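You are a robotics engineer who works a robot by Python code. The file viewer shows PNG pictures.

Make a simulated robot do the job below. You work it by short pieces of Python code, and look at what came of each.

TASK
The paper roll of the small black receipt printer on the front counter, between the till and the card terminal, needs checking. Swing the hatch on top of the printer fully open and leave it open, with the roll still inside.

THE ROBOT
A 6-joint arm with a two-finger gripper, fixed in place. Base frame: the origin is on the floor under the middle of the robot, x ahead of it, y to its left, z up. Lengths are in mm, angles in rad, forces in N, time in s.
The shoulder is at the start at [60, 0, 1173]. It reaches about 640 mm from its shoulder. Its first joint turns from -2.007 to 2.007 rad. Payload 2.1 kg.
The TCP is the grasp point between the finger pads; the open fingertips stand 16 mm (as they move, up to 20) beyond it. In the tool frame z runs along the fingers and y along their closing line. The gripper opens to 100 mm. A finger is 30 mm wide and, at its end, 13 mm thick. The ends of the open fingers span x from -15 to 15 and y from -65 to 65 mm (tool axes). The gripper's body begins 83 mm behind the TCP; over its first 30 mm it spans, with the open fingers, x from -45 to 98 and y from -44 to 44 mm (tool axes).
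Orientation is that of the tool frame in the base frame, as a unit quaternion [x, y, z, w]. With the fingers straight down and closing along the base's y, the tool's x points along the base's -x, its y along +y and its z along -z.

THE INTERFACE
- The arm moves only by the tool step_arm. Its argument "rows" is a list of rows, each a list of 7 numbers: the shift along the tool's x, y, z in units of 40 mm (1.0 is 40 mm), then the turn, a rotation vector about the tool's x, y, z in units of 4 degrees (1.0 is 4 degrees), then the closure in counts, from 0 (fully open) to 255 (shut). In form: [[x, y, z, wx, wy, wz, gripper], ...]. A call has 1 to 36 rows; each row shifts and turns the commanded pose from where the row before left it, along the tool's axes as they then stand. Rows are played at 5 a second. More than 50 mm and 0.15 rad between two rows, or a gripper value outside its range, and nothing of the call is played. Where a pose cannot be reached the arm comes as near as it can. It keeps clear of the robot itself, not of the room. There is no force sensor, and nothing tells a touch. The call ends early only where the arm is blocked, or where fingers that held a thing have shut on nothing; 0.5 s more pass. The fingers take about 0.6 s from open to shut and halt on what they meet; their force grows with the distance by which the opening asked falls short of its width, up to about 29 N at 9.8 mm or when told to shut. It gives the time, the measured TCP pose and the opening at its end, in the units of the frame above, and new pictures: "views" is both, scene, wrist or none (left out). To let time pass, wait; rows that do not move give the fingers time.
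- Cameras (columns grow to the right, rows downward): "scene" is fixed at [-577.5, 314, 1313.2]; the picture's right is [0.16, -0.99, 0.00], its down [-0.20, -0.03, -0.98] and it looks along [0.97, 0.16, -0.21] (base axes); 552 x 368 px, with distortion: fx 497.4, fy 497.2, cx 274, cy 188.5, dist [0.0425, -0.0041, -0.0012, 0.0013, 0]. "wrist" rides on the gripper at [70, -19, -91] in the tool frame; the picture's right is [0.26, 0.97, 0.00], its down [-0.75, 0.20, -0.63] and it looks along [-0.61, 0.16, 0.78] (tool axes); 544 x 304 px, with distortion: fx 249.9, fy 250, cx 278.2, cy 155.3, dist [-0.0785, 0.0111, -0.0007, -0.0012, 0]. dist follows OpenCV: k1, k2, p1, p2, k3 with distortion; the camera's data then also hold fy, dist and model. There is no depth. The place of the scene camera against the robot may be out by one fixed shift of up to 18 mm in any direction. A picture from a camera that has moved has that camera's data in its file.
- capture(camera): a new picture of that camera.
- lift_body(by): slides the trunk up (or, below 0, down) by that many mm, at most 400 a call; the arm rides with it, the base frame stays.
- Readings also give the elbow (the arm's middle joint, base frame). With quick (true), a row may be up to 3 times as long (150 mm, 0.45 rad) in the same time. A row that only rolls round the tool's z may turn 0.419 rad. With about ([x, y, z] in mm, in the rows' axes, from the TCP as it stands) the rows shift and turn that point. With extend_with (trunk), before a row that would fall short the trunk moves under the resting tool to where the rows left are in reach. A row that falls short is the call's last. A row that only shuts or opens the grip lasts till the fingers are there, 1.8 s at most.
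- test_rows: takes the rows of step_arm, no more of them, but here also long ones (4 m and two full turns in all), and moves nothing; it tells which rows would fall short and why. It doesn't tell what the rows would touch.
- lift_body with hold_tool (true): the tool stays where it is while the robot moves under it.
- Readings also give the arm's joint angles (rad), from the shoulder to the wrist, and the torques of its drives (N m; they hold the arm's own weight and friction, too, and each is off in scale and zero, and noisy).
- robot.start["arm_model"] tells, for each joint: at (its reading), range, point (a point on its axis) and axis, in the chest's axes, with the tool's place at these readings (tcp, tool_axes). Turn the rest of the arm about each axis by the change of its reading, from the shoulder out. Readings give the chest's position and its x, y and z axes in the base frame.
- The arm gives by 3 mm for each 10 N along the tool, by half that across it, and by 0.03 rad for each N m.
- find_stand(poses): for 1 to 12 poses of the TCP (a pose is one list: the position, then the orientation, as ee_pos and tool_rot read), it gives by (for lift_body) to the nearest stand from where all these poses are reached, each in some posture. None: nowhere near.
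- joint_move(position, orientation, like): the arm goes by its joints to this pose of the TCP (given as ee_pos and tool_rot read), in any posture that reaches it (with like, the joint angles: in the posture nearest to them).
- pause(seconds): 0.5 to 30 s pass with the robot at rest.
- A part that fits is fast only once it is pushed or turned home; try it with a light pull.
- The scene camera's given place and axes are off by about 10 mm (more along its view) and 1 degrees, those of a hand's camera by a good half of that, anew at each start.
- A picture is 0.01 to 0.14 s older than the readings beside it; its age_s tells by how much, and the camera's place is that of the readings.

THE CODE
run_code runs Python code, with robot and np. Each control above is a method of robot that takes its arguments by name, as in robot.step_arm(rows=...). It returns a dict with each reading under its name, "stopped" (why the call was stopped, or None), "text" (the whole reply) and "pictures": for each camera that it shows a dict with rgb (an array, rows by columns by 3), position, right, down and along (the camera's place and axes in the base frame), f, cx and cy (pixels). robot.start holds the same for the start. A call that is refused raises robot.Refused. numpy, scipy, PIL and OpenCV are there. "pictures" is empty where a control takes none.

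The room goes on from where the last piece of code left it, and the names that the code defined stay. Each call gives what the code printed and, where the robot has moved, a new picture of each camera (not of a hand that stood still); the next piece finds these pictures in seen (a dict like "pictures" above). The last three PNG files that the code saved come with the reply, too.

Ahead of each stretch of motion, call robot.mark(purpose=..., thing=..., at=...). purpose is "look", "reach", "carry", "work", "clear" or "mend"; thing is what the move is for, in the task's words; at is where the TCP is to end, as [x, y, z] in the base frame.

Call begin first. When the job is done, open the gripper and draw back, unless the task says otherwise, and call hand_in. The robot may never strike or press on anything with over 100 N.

Request:
begin()

```text
The code runs in /workdir/runs/start0.
time_s: 0.0
ee_pos: [95.3, 241.9, 1267.9]
tool_rot: [0.0, 1.0, 0.0, 0.0]
opening: 100.0
joint angles: [-1.428, 0.185, 0.0, 0.986, 0.0, 1.97, 1.428]
joint torques: [-0.11, -4.16, 0.05, -2.41, 0.06, 0.0, 0.0]
elbow: [69.9, 69.5, 1381.0]
trunk travel left (down, up): [-808.0, 182.0]
chest position: [0.4, 0.4, 1173.2]
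chest axes: [[1.0, -0.0004, 0.0], [0.0004, 1.0, -0.0003], [0.0, 0.0003, 1.0]]
at 0 s; pictures: scene, wrist
```

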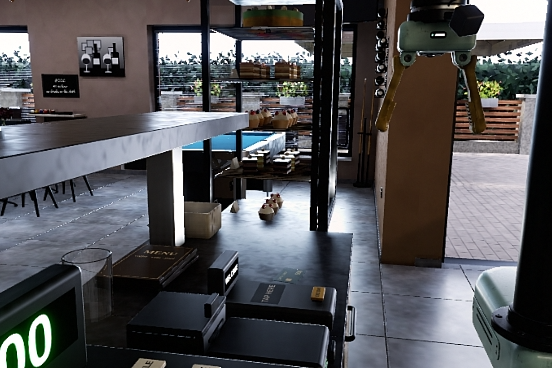

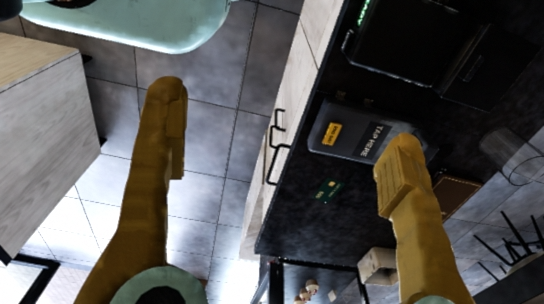

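```python
from PIL import Image
import cv2
print({k:v for k,v in robot.start.items() if k not in('pictures',)})
P=robot.start['pictures']
for k,p in P.items():
    print(k,{a:b for a,b in p.items() if a!='rgb'})
def save(p,name,box=None,s=3,gamma=0.55):
    im=p['rgb'] if isinstance(p,dict) else p
    im=np.asarray(im)
    if box: im=im[box[1]:box[3],box[0]:box[2]]
    im=(255*(im/255.)**gamma).astype(np.uint8)
    im=cv2.resize(im,None,fx=s,fy=s,interpolation=cv2.INTER_CUBIC)
    Image.fromarray(im).save(name)
save(P['scene'],'a.png',s=2)
save(P['scene'],'b.png',box=(90,230,370,368),s=5)
save(P['wrist'],'c.png',box=(290,0,544,220),s=5)
```

```text
{'stopped': None, 'text': 'time_s: 0.0\nee_pos: [95.3, 241.9, 1267.9]\ntool_rot: [0.0, 1.0, 0.0, 0.0]\nopening: 100.0\njoint angles: [-1.428, 0.185, 0.0, 0.986, 0.0, 1.97, 1.428]\njoint torques: [-0.11, -4.16, 0.05, -2.41, 0.06, 0.0, 0.0]\nelbow: [69.9, 69.5, 1381.0]\ntrunk travel left (down, up): [-808.0, 182.0]\nchest position: [0.4, 0.4, 1173.2]\nchest axes: [[1.0, -0.0004, 0.0], [0.0004, 1.0, -0.0003], [0.0, 0.0003, 1.0]]', 'time_s': 0.0, 'ee_pos': [95.3, 241.9, 1267.9], 'tool_rot': [0.0, 1.0, 0.0, 0.0], 'opening': 100.0, 'joint angles': [-1.428, 0.185, 0.0, 0.986, 0.0, 1.97, 1.428], 'joint torques': [-0.11, -4.16, 0.05, -2.41, 0.06, 0.0, 0.0], 'elbow': [69.9, 69.5, 1381.0], 'trunk travel left (down, up)': [-808.0, 182.0], 'chest position': [0.4, 0.4, 1173.2], 'chest axes': [[1.0, -0.0004, 0.0], [0.0004, 1.0, -0.0003], [0.0, 0.0003, 1.0]], 'arm_model': {'at': [-1.42768, 0.18431, 0.0, 0.98663, 0.0, 1.97065, 1.4282], 'range': [[-1.95477, 1.95477], [-0.31416, 2.70526], [0.0, 0.0], [0.03491, 2.56563], [-2.86234, 2.86234], [-2.00713, 2.00713], [-3.00197, 3.00197]], 'point': [[60.0, -0.3, -100.0], [60.0, -0.3, 0.0], [61.7, 11.6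, 64.5], [69.9, 68.4, 209.3], [76.7, 115.7, 262.0], [94.8, 240.7, 315.4], [94.8, 240.7, 245.4]], 'axis': [[0.0, 0.0003, -1.0], [-0.9898, 0.1425, 0.0001], [0.0, 0.0, 0.0], [-0.9898, 0.1425, 0.0001], [0.1313, 0.9116, 0.3895], [-0.9898, 0.1426, 0.0], [0.0, 0.0003, -1.0]], 'slides': [False, False, False, False, False, False, False], 'tcp': [94.8, 240.7, 95.4], 'tool_axes': [[-1.0, 0.0004, 0.0], [0.0004, 1.0, 0.0003], [0.0, 0.0003, -1.0]]}}
scene {'position': array([-577.5,  314. , 1313.2]), 'right': array([ 0.1634, -0.9866,  0.    ]), 'down': array([-0.2025, -0.0335, -0.9787]), 'along': array([ 0.9656,  0.1599, -0.2053]), 'f': 497.4, 'cx': 274.0, 'cy': 188.5, 'fy': 497.2, 'dist': array([ 0.0425, -0.0041, -0.0012,  0.0013,  0.    ]), 'model': 'radial', 'age_s': 0.076}
wrist {'position': array([  25. ,  223.7, 1359. ]), 'right': array([-2.568e-01,  9.665e-01, -3.000e-04]), 'down': array([0.7505, 0.1997, 0.63  ]), 'along': array([ 0.6089,  0.1615, -0.7766]), 'f': 249.9, 'cx': 278.2, 'cy': 155.3, 'fy': 250.0, 'dist': array([-0.0785,  0.0111, -0.0007, -0.0012,  0.    ]), 'model': 'radial', 'age_s': 0.027}
at 0 s; pictures: a.png, b.png, c.png
```

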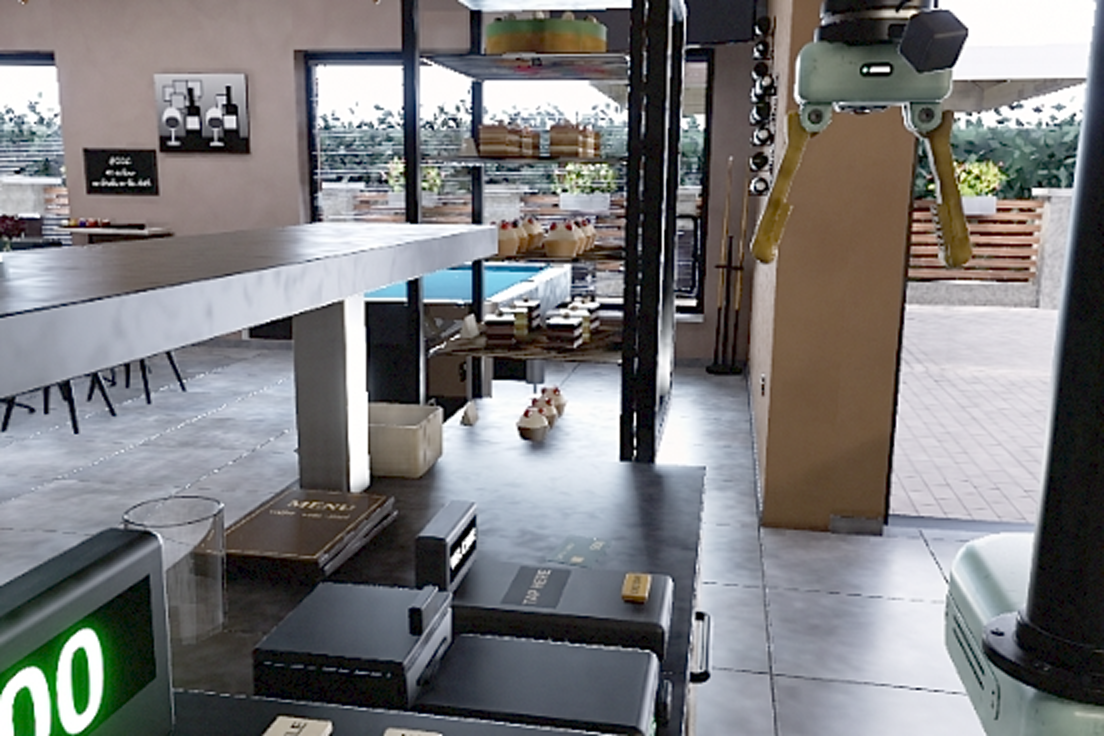

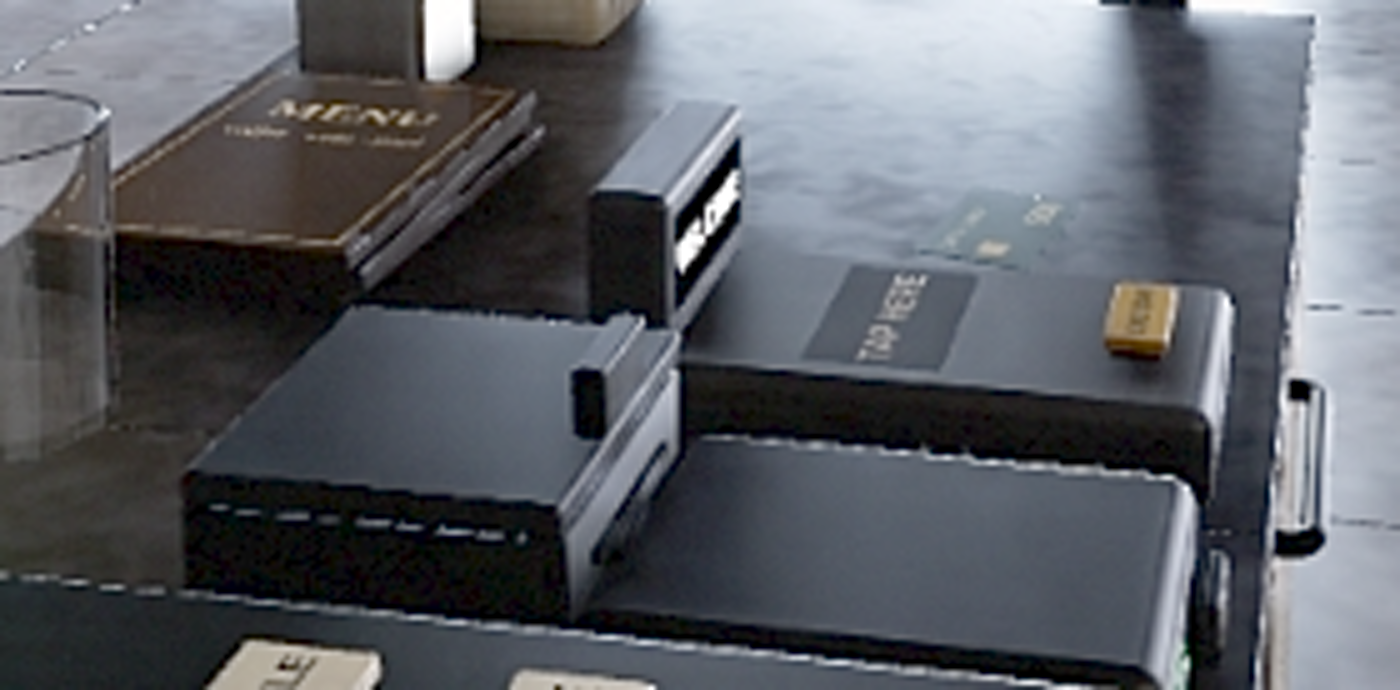

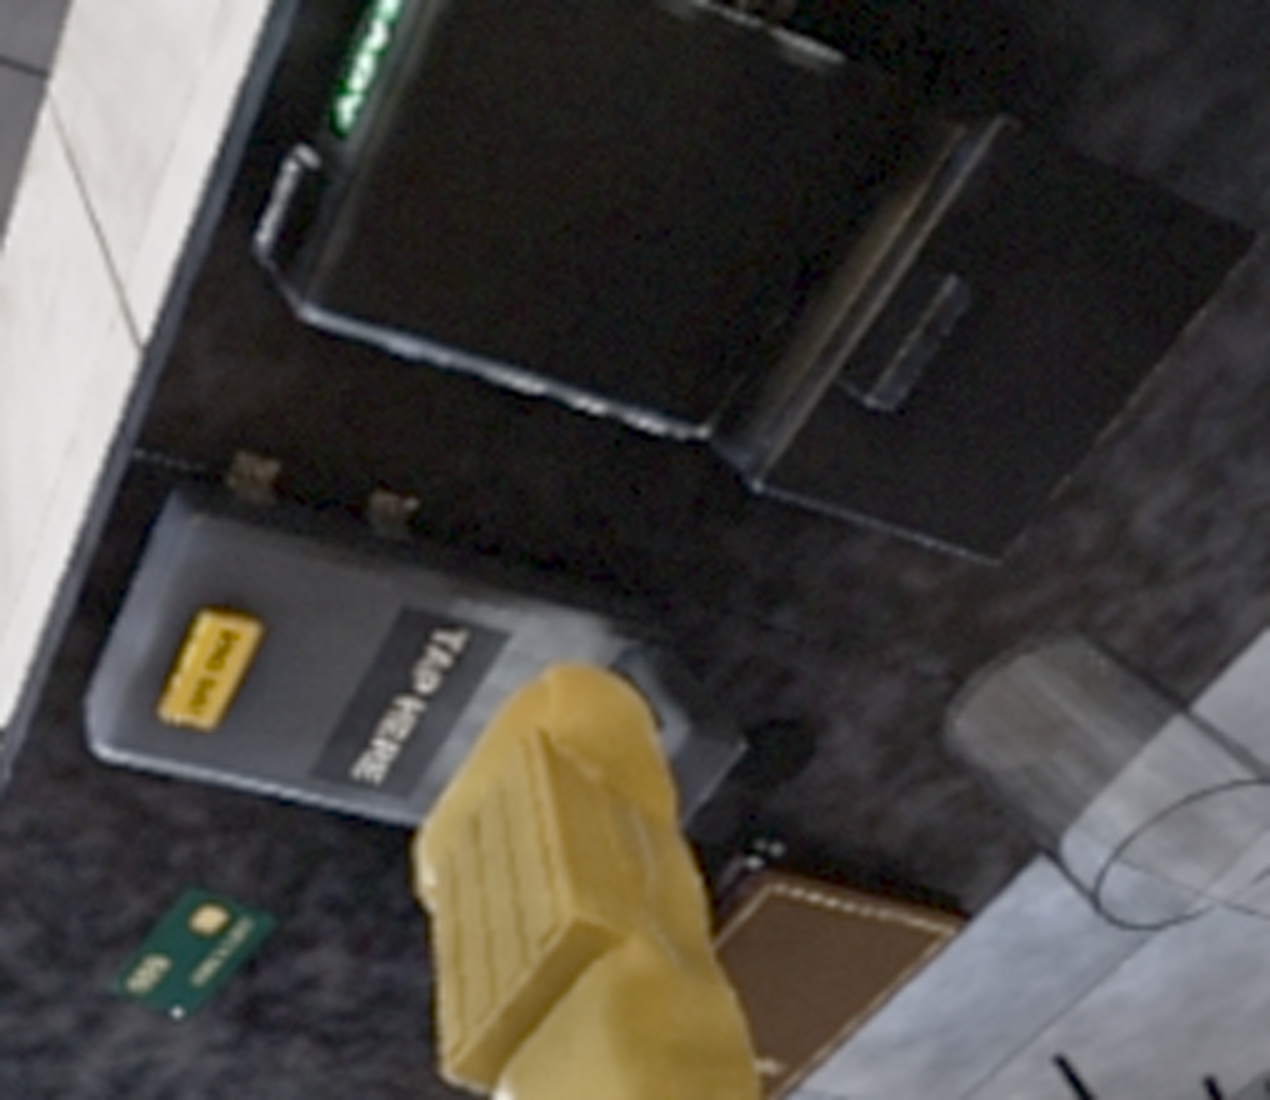

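```python
def ray(p,uv):
    K=np.array([[p['f'],0,p['cx']],[0,p['fy'],p['cy']],[0,0,1]])
    n=cv2.undistortPoints(np.array([[uv]],float),K,np.array(p['dist']))[0,0]
    d=n[0]*np.array(p['right'])+n[1]*np.array(p['down'])+np.array(p['along'])
    return np.array(p['position'],float),d/np.linalg.norm(d)
def tri(*obs):
    A=np.zeros((3,3));b=np.zeros(3);rs=[ray(p,uv) for p,uv in obs]
    for o,d in rs:
        M=np.eye(3)-np.outer(d,d);A+=M;b+=M@o
    X=np.linalg.solve(A,b)
    return X.round(1),[round(float(np.linalg.norm(np.cross(X-o,d))),1) for o,d in rs]
def proj(p,X):
    X=np.atleast_2d(X).astype(float)-p['position']
    c=X@np.array([p['right'],p['down'],p['along']]).T
    K=np.array([[p['f'],0,p['cx']],[0,p['fy'],p['cy']],[0,0,1]])
    return cv2.projectPoints(c,np.zeros(3),np.zeros(3),K,np.array(p['dist']))[0][:,0]
def onz(p,uv,z):
    o,d=ray(p,uv);return (o+d*(z-o[2])/d[2]).round(1)
S0=P['scene'];W0=P['wrist']
fs=lambda u,v:(90+(u+.5)/5-.5,230+(v+.5)/5-.5)
fw=lambda u,v:(290+(u+.5)/5-.5,(v+.5)/5-.5)
pts={'front near':((558,507),(1005,118)),'front far':((678,330),(755,487)),'back far':((352,307),(995,562)),'back near':((185,472),(1258,235)),
'tab near front':((604,372),(950,278)),'tab near back':((573,370),(970,288)),'tab far front':((645,316),(868,402)),'tab far back':((615,315),(893,410)),
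'low far front':((1185,480),(303,315)),'low far back':((685,437),(712,435)),'key':((1140,318),(212,668)),'card':((990,248),(207,918))}
for k,(a,b) in pts.items(): print(k,tri((S0,fs(*a)),(W0,fw(*b))))
print(proj(S0,[[95.3,241.9+57,1252],[95.3,241.9-57,1252]]))
```

```text
front near (array([  6.1, 513.5, 997.6]), [6.9, 6.9])
front far (array([121.4, 512. , 997.7]), [7.7, 7.7])
back far (array([120.9, 616.1, 997.6]), [6.1, 6.1])
back near (array([  7.1, 616.6, 997.8]), [4.9, 4.9])
tab near front (array([  45.9,  511.9, 1017.7]), [6.6, 6.6])
tab near back (array([  46.5,  520.7, 1017.1]), [6.2, 6.2])
tab far front (array([  82.8,  511. , 1019. ]), [7.4, 7.4])
tab far back (array([  82.5,  520. , 1019. ]), [7.6, 7.6])
low far front (array([121.1, 358.5, 960.2]), [10.1, 10.1])
low far back (array([117.9, 510.6, 964.6]), [8.9, 8.9])
key (array([257.8, 383.4, 952.8]), [11.6, 11.6])
card (array([426.3, 459.7, 907.5]), [11.5, 11.5])
[[368.40557051 131.15899496]
 [459.45213646 132.1792707 ]]
at 0 s; pictures: none, as the robot has not moved
```

```python
from scipy.spatial.transform import Rotation as Rot, Slerp
from scipy.optimize import least_squares
AM=robot.start['arm_model']
def fk(q,chest=(0.4,0.4,1173.2)):
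    R=np.eye(3);t=np.zeros(3)
    for i in range(7):
        a=np.array(AM['axis'][i]);
        if np.linalg.norm(a)<.5: continue
        a=a/np.linalg.norm(a);p=np.array(AM['point'][i]);Ri=Rot.from_rotvec(a*(q[i]-AM['at'][i])).as_matrix()
        t=t+R@(p-Ri@p);R=R@Ri
    return R@np.array(AM['tcp'])+t+np.array(chest),R@np.array(AM['tool_axes']).T
def ori(al,roll=0):
    a=np.radians(al)
    M=np.array([[0,np.cos(a),np.sin(a)],[1,0,0],[0,np.sin(a),-np.cos(a)]]).T
    return Rot.from_matrix(M)*Rot.from_rotvec([0,0,np.radians(roll)])
idx=[0,1,3,4,5,6]
def ik(p,R,cz,q0=(-1.57,1,0,1,0,1,2.9)):
    lo=np.array([AM['range'][i][0] for i in idx]);hi=np.array([AM['range'][i][1] for i in idx])
    def f(x):
        q=np.zeros(7);q[idx]=x;P_,M=fk(q,(0.4,0.4,cz))
        return np.r_[P_-p,200*(Rot.from_matrix(M)*R.inv()).as_rotvec()]
    r=least_squares(f,np.array(q0)[idx],bounds=(lo,hi));return r.x.round(2),round(float(np.linalg.norm(r.fun)),1)
for cz in (1173,1073):
  for p,al in (((64,440,1100),35),((64,525,1000),32),((64,540,1040),70),((64,600,1050),85),((64,640,1050),88)):
    print(cz,p,al,ik(np.array(p),ori(al,-10),cz))
print(robot.find_stand(poses=[[64,525,1000,*ori(35,-10).as_quat()],[64,635,1050,*ori(88,-10).as_quat()]])['text'])
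print(robot.find_stand(poses=[[64,525,1000,*ori(35,180).as_quat()],[64,635,1050,*ori(88,-90).as_quat()]])['text'])
# average several still pictures for less grain
def avg(cam,n=6):
    ps=[robot.capture(camera=cam)['pictures'][cam] for _ in range(n)]
    p=dict(ps[0]);p['rgb']=np.mean([x['rgb'].astype(float) for x in ps],0);return p
save(S0,'a.png',box=(360,0,510,150),s=7,gamma=.7)
save(W0,'b.png',box=(60,60,480,304),s=3,gamma=.7)
save(S0,'c.png',box=(115,275,245,365),s=10,gamma=.45)
```

```text
1173 (64, 440, 1100) 35 (array([-1.56,  0.46,  1.63,  0.02,  0.44,  2.94]), 0.0)
1173 (64, 525, 1000) 32 (array([-1.56,  1.14,  0.83,  0.01,  0.61,  2.95]), 0.0)
1173 (64, 540, 1040) 70 (array([-1.56,  0.99,  1.58, -0.02, -0.65,  2.98]), 0.0)
1173 (64, 600, 1050) 85 (array([-1.56,  1.34,  1.04, -0.01, -0.72,  2.98]), 0.0)
1173 (64, 640, 1050) 88 (array([-1.56,  1.7 ,  0.28, -0.02, -0.36,  2.99]), 10.9)
1073 (64, 440, 1100) 35 (array([-1.56,  0.39,  1.25,  0.01,  0.89,  2.95]), 0.0)
1073 (64, 525, 1000) 32 (array([-1.56,  1.12,  0.38,  0.01,  1.08,  2.96]), 0.0)
1073 (64, 540, 1040) 70 (array([-1.56,  0.68,  1.6 , -0.03, -0.36,  2.99]), 0.0)
1073 (64, 600, 1050) 85 (array([-1.56,  1.01,  1.2 , -0.02, -0.55,  2.98]), 0.0)
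1073 (64, 640, 1050) 88 (array([-1.56,  1.34,  0.56, -0.03, -0.29,  3.  ]), 0.0)
by: None
by: None
at 0 s; pictures: scene, wrist, a.png, b.png, c.png
```

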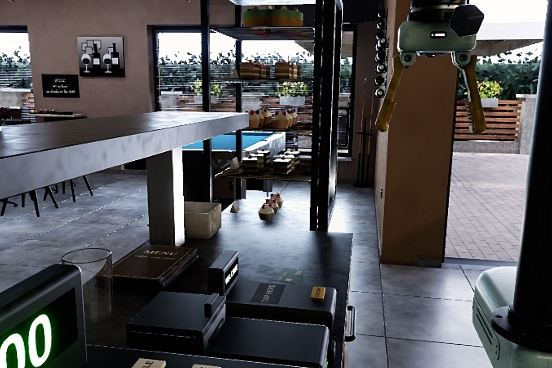

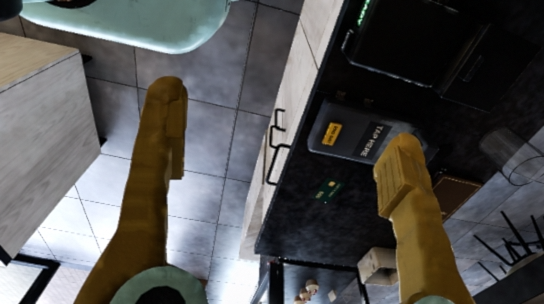

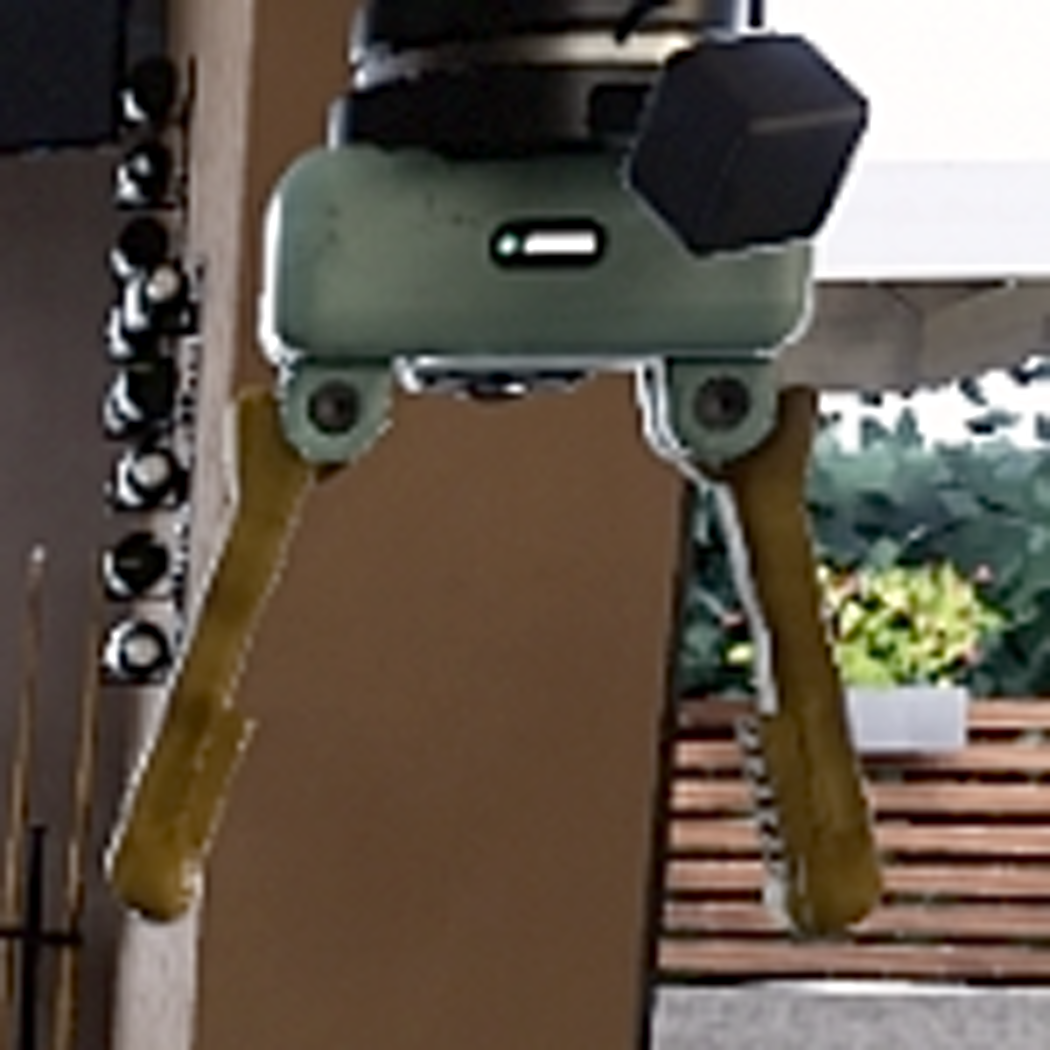

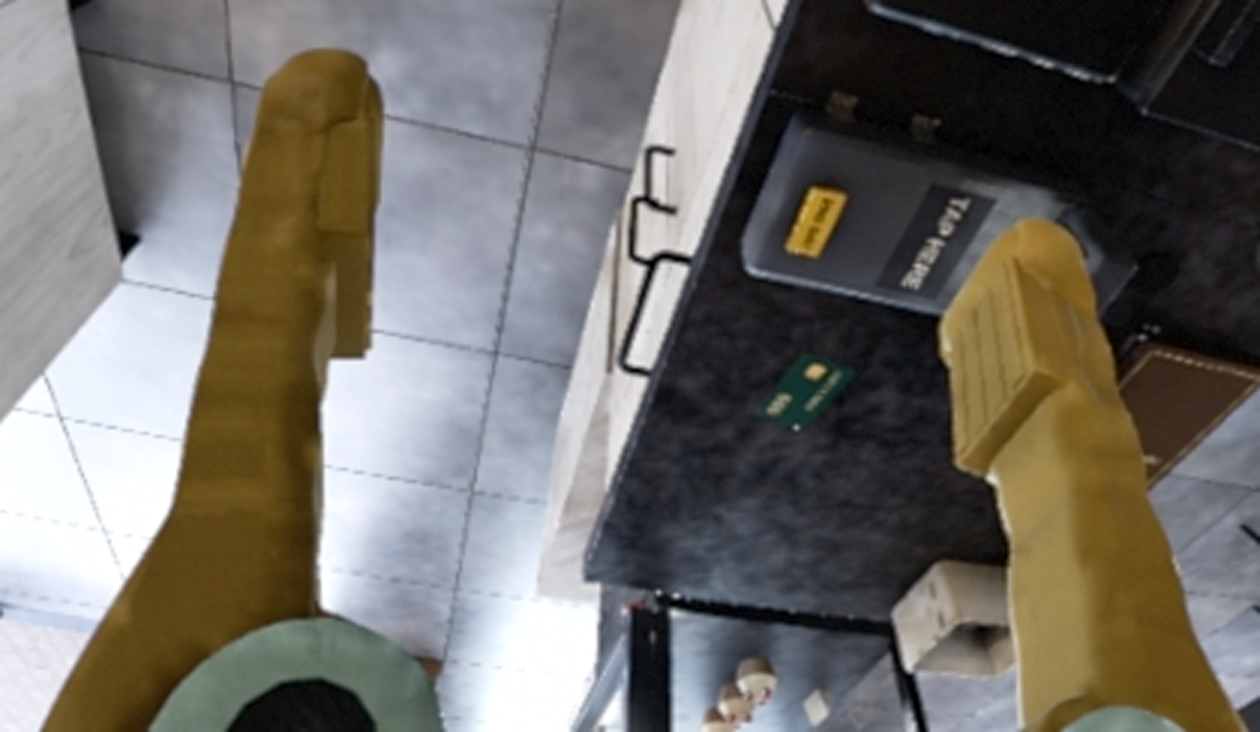

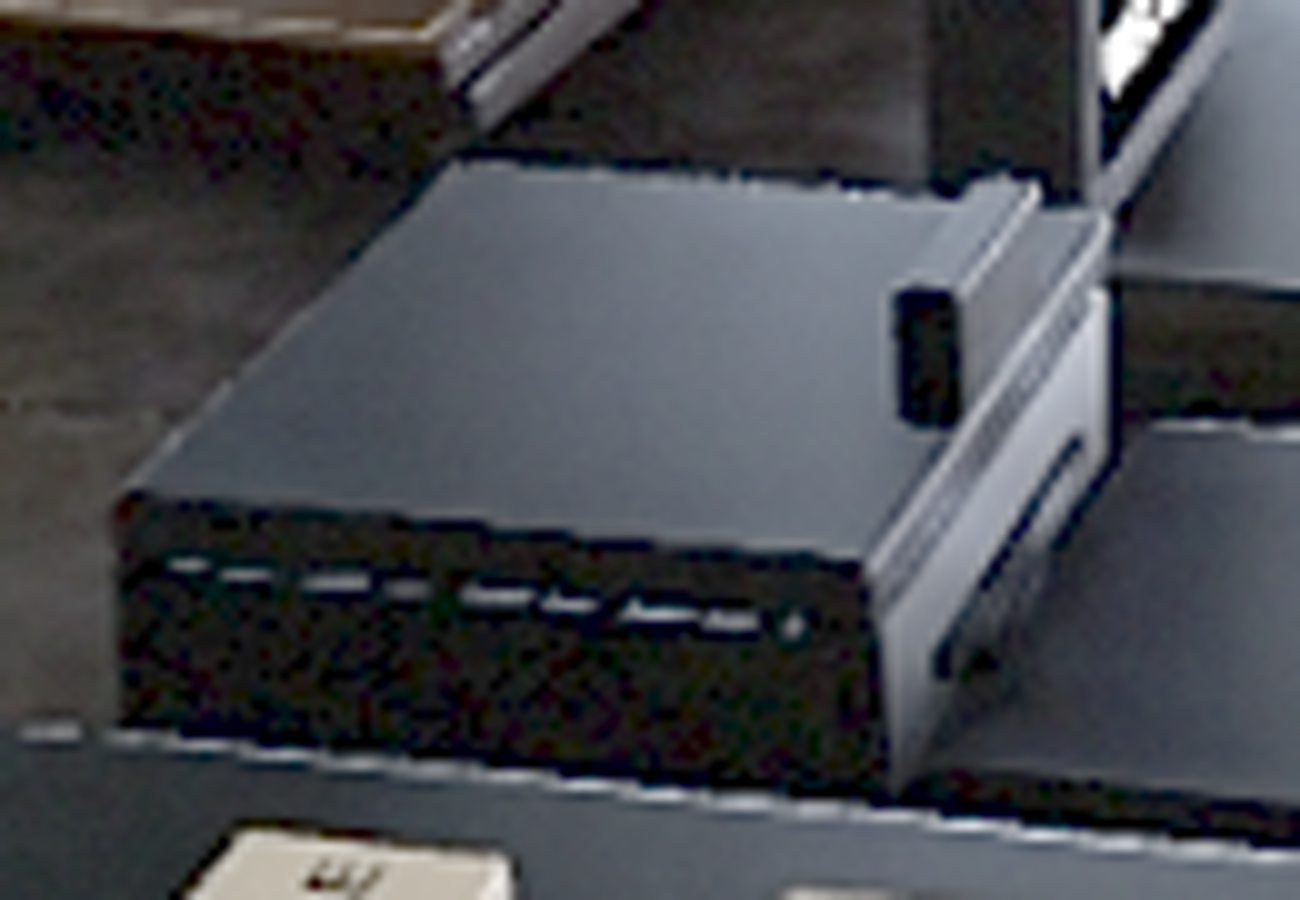

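```python
def adj(p,dt,dr):
    q=dict(p);R=Rot.from_rotvec(dr);q['position']=np.array(p['position'])+dt
    for k in('right','down','along'):q[k]=R.apply(p[k])
    return q
fa=lambda u,v:(360+(u+.5)/7-.5,(v+.5)/7-.5)
def res(x):
    S=adj(S0,x[:3],x[3:6]);W=adj(W0,x[6:9],x[9:12]);r=[x[:3]/12,x[3:6]/.012,x[6:9]/3.5,x[9:12]/.007]
    X=x[12:].reshape(-1,3)
    for i,(a,b) in enumerate(pts.values()):
        r+=[(proj(S,X[i])[0]-fs(*a))/.8,(proj(W,X[i])[0]-fw(*b))/.8]
    r+=[(proj(S,[95.3,241.9+59,1252])[0]-fa(155,920))/1.5,(proj(S,[95.3,241.9-59,1252])[0]-fa(820,932))/1.5]
    return np.concatenate(r)
X0=np.array([tri((S0,fs(*a)),(W0,fw(*b)))[0] for a,b in pts.values()])
r=least_squares(res,np.r_[np.zeros(12),X0.ravel()],x_scale='jac');print(r.cost,r.x[:12].round(3))
for k,X in zip(pts,r.x[12:].reshape(-1,3)):print(k,X.round(1))
for al in (30,40,50,60,70,80,90):
    out=[]
    for y in (520,540,560,580,600,615,625,635):
        out.append((y,robot.find_stand(poses=[[64,y,1020,*ori(al,-15).as_quat()]])['by']))
    print(al,out)
```

```text
3.751387516453799 [ 5.760e-01  9.096e+00 -4.666e+00 -3.000e-03 -6.000e-03  1.500e-02
 -5.680e-01 -2.796e+00  1.080e+00 -0.000e+00  3.000e-03 -4.000e-03]
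front near [  5.6 525.2 991.6]
front far [125.3 526.1 989.6]
back far [125.1 633.2 988.6]
back near [  6.8 630.8 990.9]
tab near front [  46.8  524.8 1010.9]
tab near back [  47.4  533.8 1010.2]
tab far front [  85.1  524.6 1011.6]
tab far back [  84.9  533.9 1011.5]
low far front [123.6 367.8 955.2]
low far back [121.3 523.9 956.6]
key [265.8 394.8 944.9]
card [443.8 475.5 894.8]
30 [(520, None), (540, None), (560, None), (580, None), (600, None), (615, None), (625, None), (635, None)]
40 [(520, 0.0), (540, 0.0), (560, None), (580, None), (600, None), (615, None), (625, None), (635, None)]
50 [(520, 0.0), (540, 0.0), (560, 0.0), (580, None), (600, None), (615, None), (625, None), (635, None)]
60 [(520, 0.0), (540, 0.0), (560, 0.0), (580, 0.0), (600, None), (615, None), (625, None), (635, None)]
70 [(520, 0.0), (540, 0.0), (560, -100.0), (580, -100.0), (600, -100.0), (615, None), (625, None), (635, None)]
80 [(520, 0.0), (540, -100.0), (560, -100.0), (580, -100.0), (600, -100.0), (615, -100.0), (625, None), (635, None)]
90 [(520, 0.0), (540, -100.0), (560, -100.0), (580, -100.0), (600, -100.0), (615, -100.0), (625, None), (635, None)]
at 0 s; pictures: scene, wrist
```

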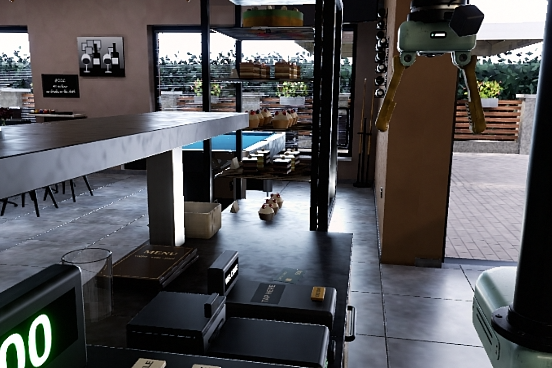

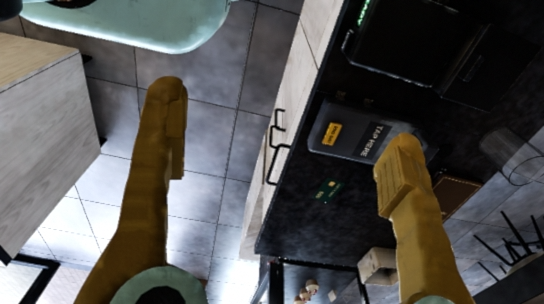

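```python
cur=robot.start
def pose(r): return np.array(r['ee_pos'],float),Rot.from_quat(r['tool_rot'])
def mkrows(p,R,path):
    rows=[]
    for p2,R2,g in path:
        p2=np.array(p2,float)
        rows.append([*(R.inv().apply(p2-p)/40),*(np.degrees((R.inv()*R2).as_rotvec())/4),g]);p,R=p2,R2
    return [[float(v) for v in r] for r in rows]
p0,R0=pose(cur)
pre=[((66,450,1100),ori(38,-10),90)]
for tgt in [((66,640,1173),90),((66,635,1173),90),((66,630,1173),90),((66,625,1173),90),((66,620,1173),90),((66,525,1005),32),((66,525,1005),38)]:
    t=robot.test_rows(rows=mkrows(p0,R0,pre+[(tgt[0],ori(tgt[1],-10),90)]));print(tgt,t['text'])
for ro in (0,-4,-6,-8,-9):
    t=robot.test_rows(rows=mkrows(p0,R0,pre+[((66,525,1005),ori(40,ro),90)]));print(ro,t['text'])
```

```text
((66, 640, 1173), 90) every row is in reach
((66, 635, 1173), 90) would fall short: row 2 (row 2: the arm can't take that pose from this posture; short by 121.0 mm and 0.576 rad; another posture of the arm reaches the last pose; with extend_with the robot looks for a place from which the rows are in reach)
((66, 630, 1173), 90) would fall short: row 2 (row 2: the arm can't take that pose from this posture; short by 129.0 mm and 0.611 rad; another posture of the arm reaches the last pose; with extend_with the robot looks for a place from which the rows are in reach)
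((66, 625, 1173), 90) would fall short: row 2 (row 2: the arm can't take that pose from this posture; short by 129.0 mm and 0.628 rad; another posture of the arm reaches the last pose; with extend_with the robot looks for a place from which the rows are in reach)
((66, 620, 1173), 90) would fall short: row 2 (row 2: the arm can't take that pose from this posture; short by 127.0 mm and 0.628 rad; another posture of the arm reaches the last pose; with extend_with the robot looks for a place from which the rows are in reach)
((66, 525, 1005), 32) every row is in reach
((66, 525, 1005), 38) every row is in reach
0 every row is in reach
-4 every row is in reach
-6 every row is in reach
-8 every row is in reach
-9 every row is in reach
at 0 s; pictures: scene, wrist
```

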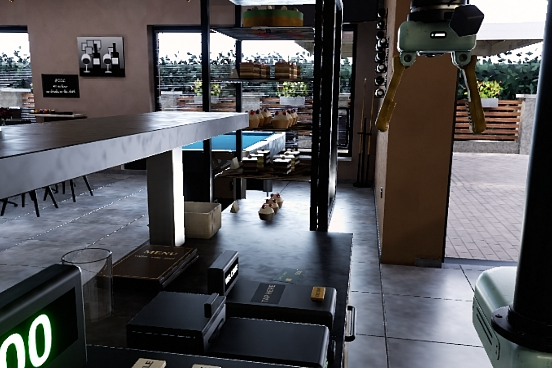

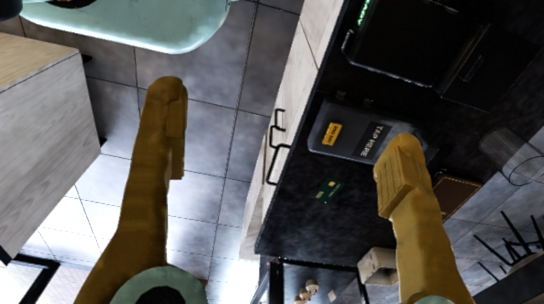

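```python
def interp(p,R,g,p2,R2,g2,n,ease=False):
    sl=Slerp([0,1],Rot.concatenate([R,R2]));out=[]
    for i in range(1,n+1):
        s=i/n
        if ease: s=.5*s+.5*(3*s*s-2*s**3)
        out.append((np.array(p)*(1-s)+np.array(p2)*s,sl(min(s,1)),g+(g2-g)*s))
    return out
robot.mark(purpose='reach',thing='hatch of the receipt printer',at=[66,460,1065])
cur=robot.lift_body(by=-140);print(cur['text'])
S1=robot.capture(camera='scene')['pictures']['scene'];W1=robot.capture(camera='wrist')['pictures']['wrist'];r1=cur
p,R=pose(cur)
path=interp(p,R,0,(66,460,1065),ori(40,-14),100,16,True)
rows=mkrows(p,R,path);t=robot.test_rows(rows=rows);print(t['text'],np.radians(4)*np.linalg.norm(np.array(rows)[:,3:6],axis=1).max())
if t['text'].startswith('every'):
    cur=robot.step_arm(rows=rows,views='both');print(cur['text']);S2=cur['pictures']['scene'];W2=cur['pictures']['wrist'];r2=cur;cmd=path[-1]
    save(W1,'a.png',s=2.5);save(W2,'b.png',s=2.5);save(S2,'c.png',box=(110,130,400,368),s=4)
```

```text
time_s: 2.1
ee_pos: [95.6, 241.4, 1129.4]
tool_rot: [0.001, 1.0, 0.0, 0.0]
opening: 100.0
joint angles: [-1.428, 0.188, 0.0, 0.974, 0.0, 1.979, 1.428]
joint torques: [-0.39, -3.94, -0.12, -2.41, 0.04, 0.0, 0.06]
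elbow: [68.5, 69.5, 1243.2]
trunk travel left (down, up): [-668.0, 322.0]
chest position: [-0.8, 1.3, 1032.5]
chest axes: [[1.0, 0.0, -0.0001], [0.0, 1.0, -0.0006], [0.0001, 0.0006, 1.0]]
every row is in reach 0.11466237361959866
time_s: 5.9
ee_pos: [64.1, 461.4, 1063.9]
tool_rot: [0.577, 0.741, 0.27, -0.212]
opening: 62.0
joint angles: [-1.557, 0.412, 0.0, 1.251, 0.014, 0.777, 2.875]
joint torques: [0.05, -7.03, 0.12, -3.59, 0.14, -0.93, 0.0]
elbow: [60.8, 115.9, 1221.0]
joints allow a turn about the tool's z of: [0.0, -5.76]
trunk travel left (down, up): [-668.0, 322.0]
chest position: [0.1, 0.7, 1033.3]
chest axes: [[1.0, 0.0, 0.0], [0.0, 1.0, -0.0002], [0.0, 0.0002, 1.0]]
at 6 s; pictures: scene, wrist, a.png, b.png, c.png
```

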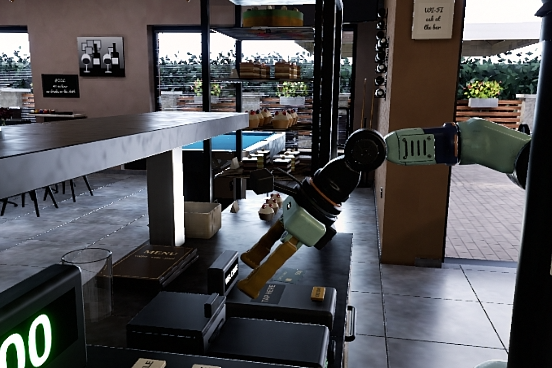

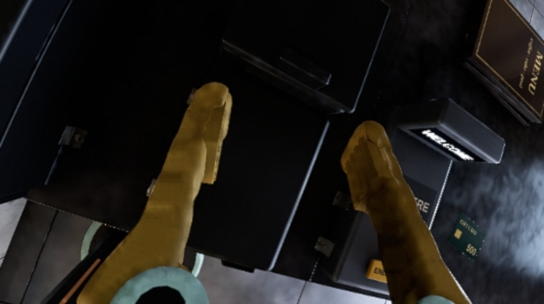

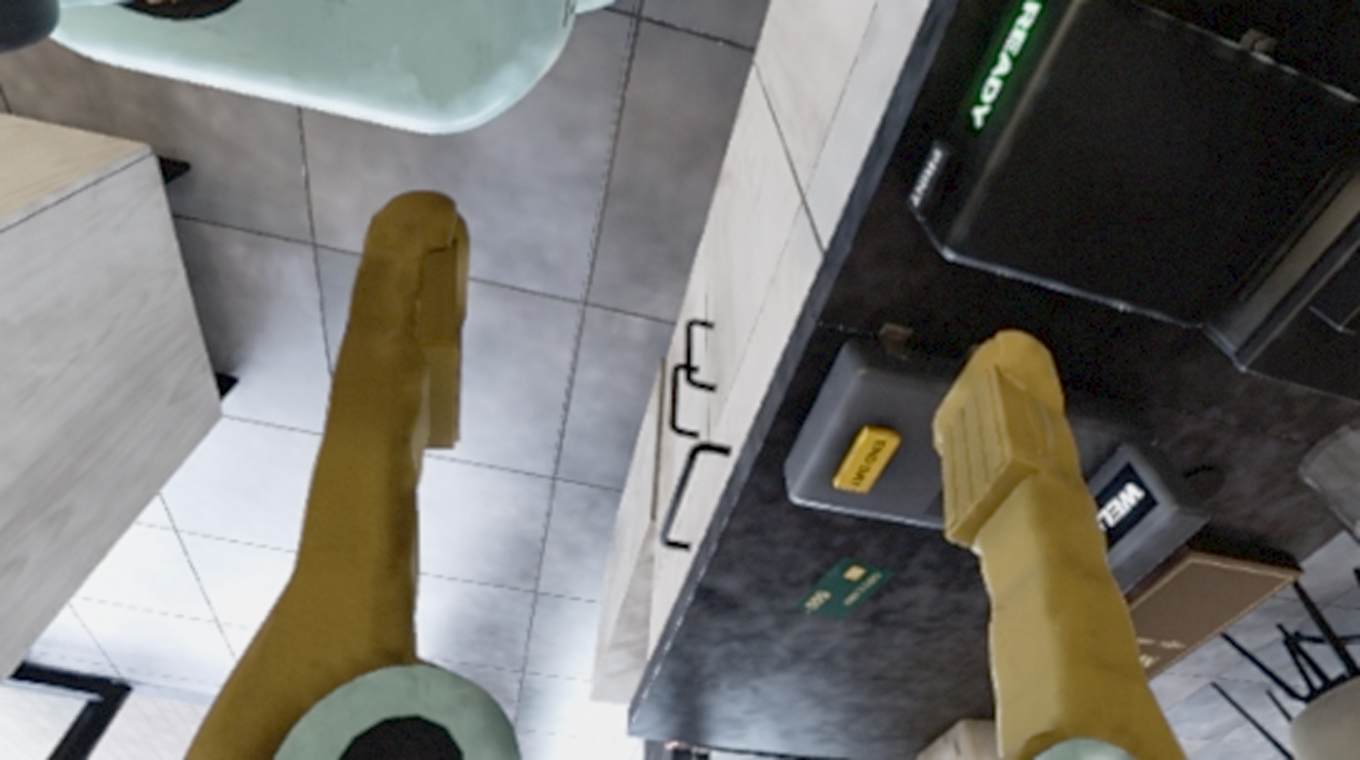

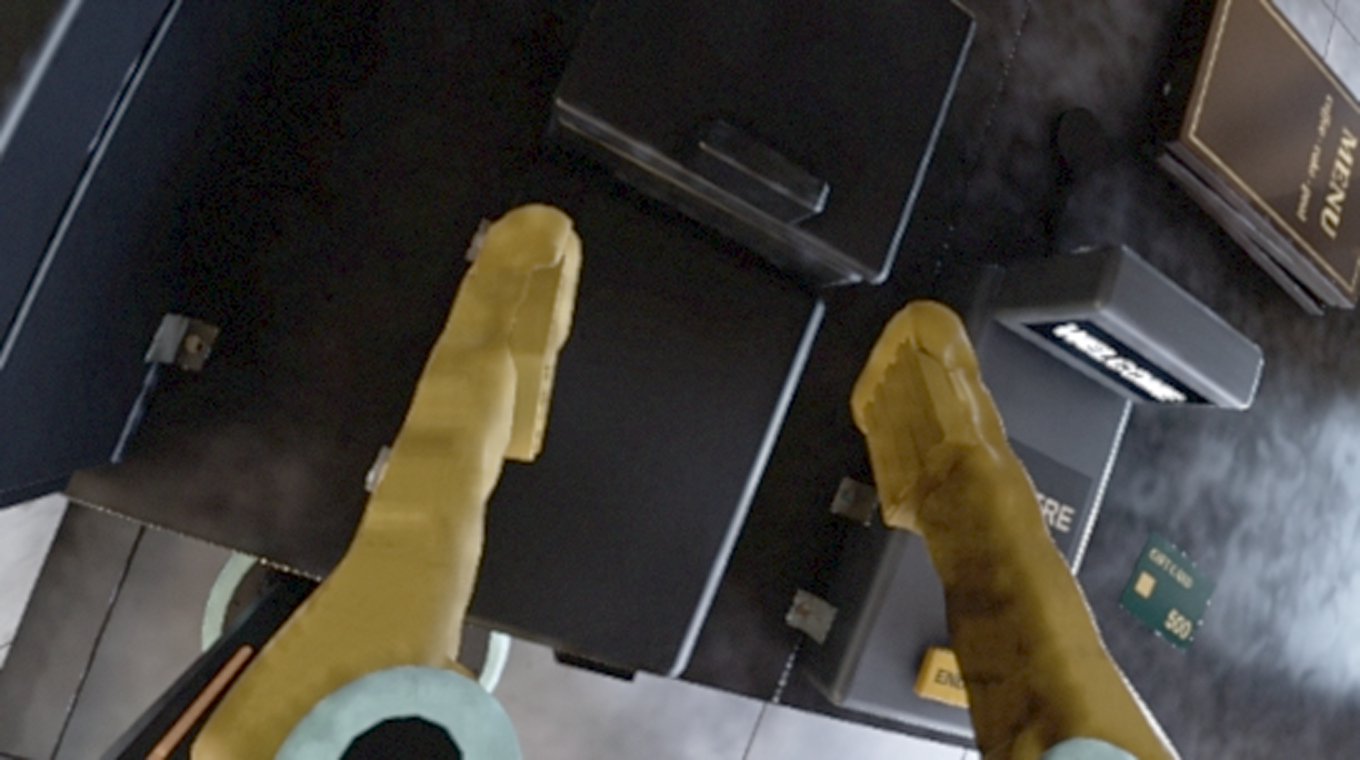

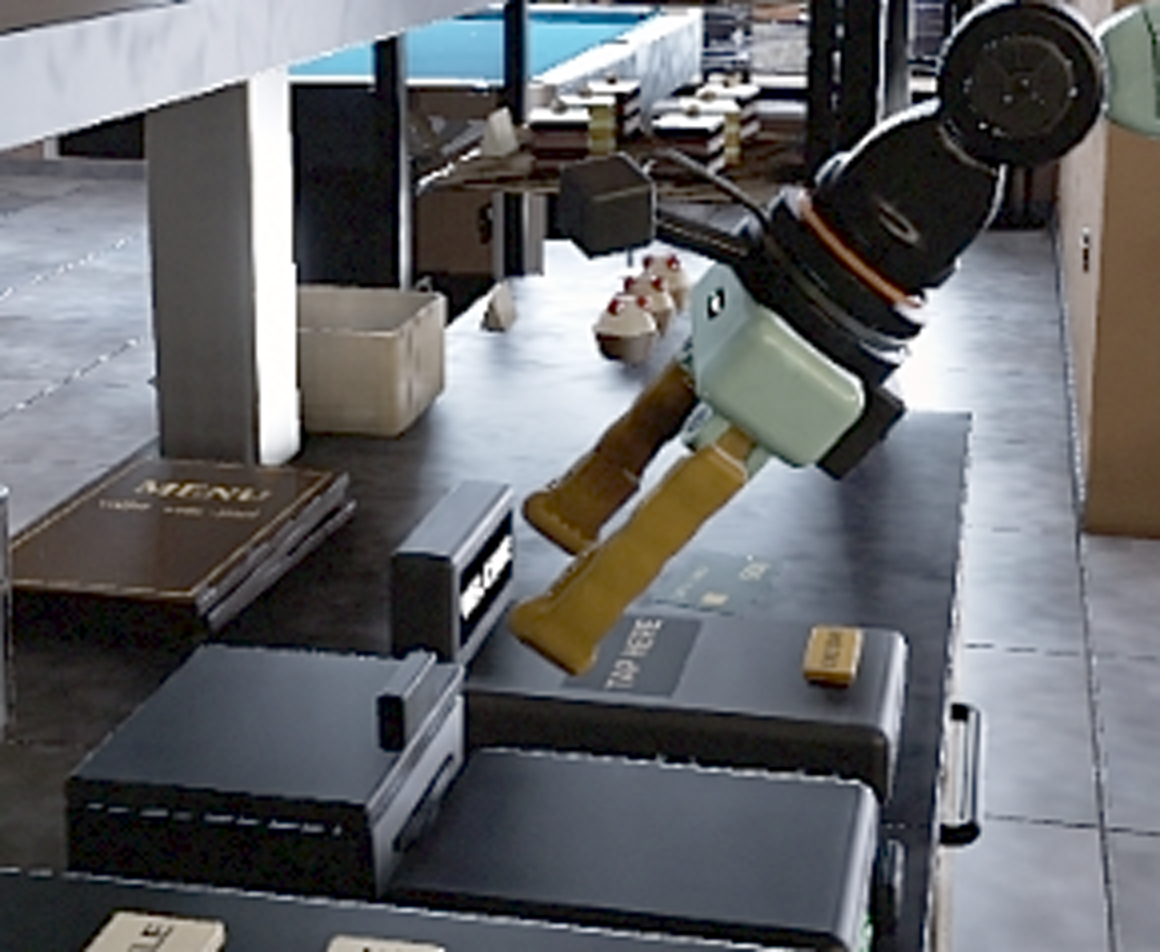

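```python
W2=avg('wrist',8);S2=avg('scene',8)
save(W2,'a.png',box=(210,0,400,135),s=7,gamma=.42)
save(S2,'b.png',box=(180,235,290,360),s=9,gamma=.5)
save(W1,'c.png',box=(300,60,544,260),s=5,gamma=.5)
print(W2['position'],W2['along'],S2['position'])
```

```text
[  28.   450.9 1175.6] [ 0.3046  0.08   -0.9491] [-577.5  314.  1313.2]
at 6 s; pictures: a.png, b.png, c.png
```

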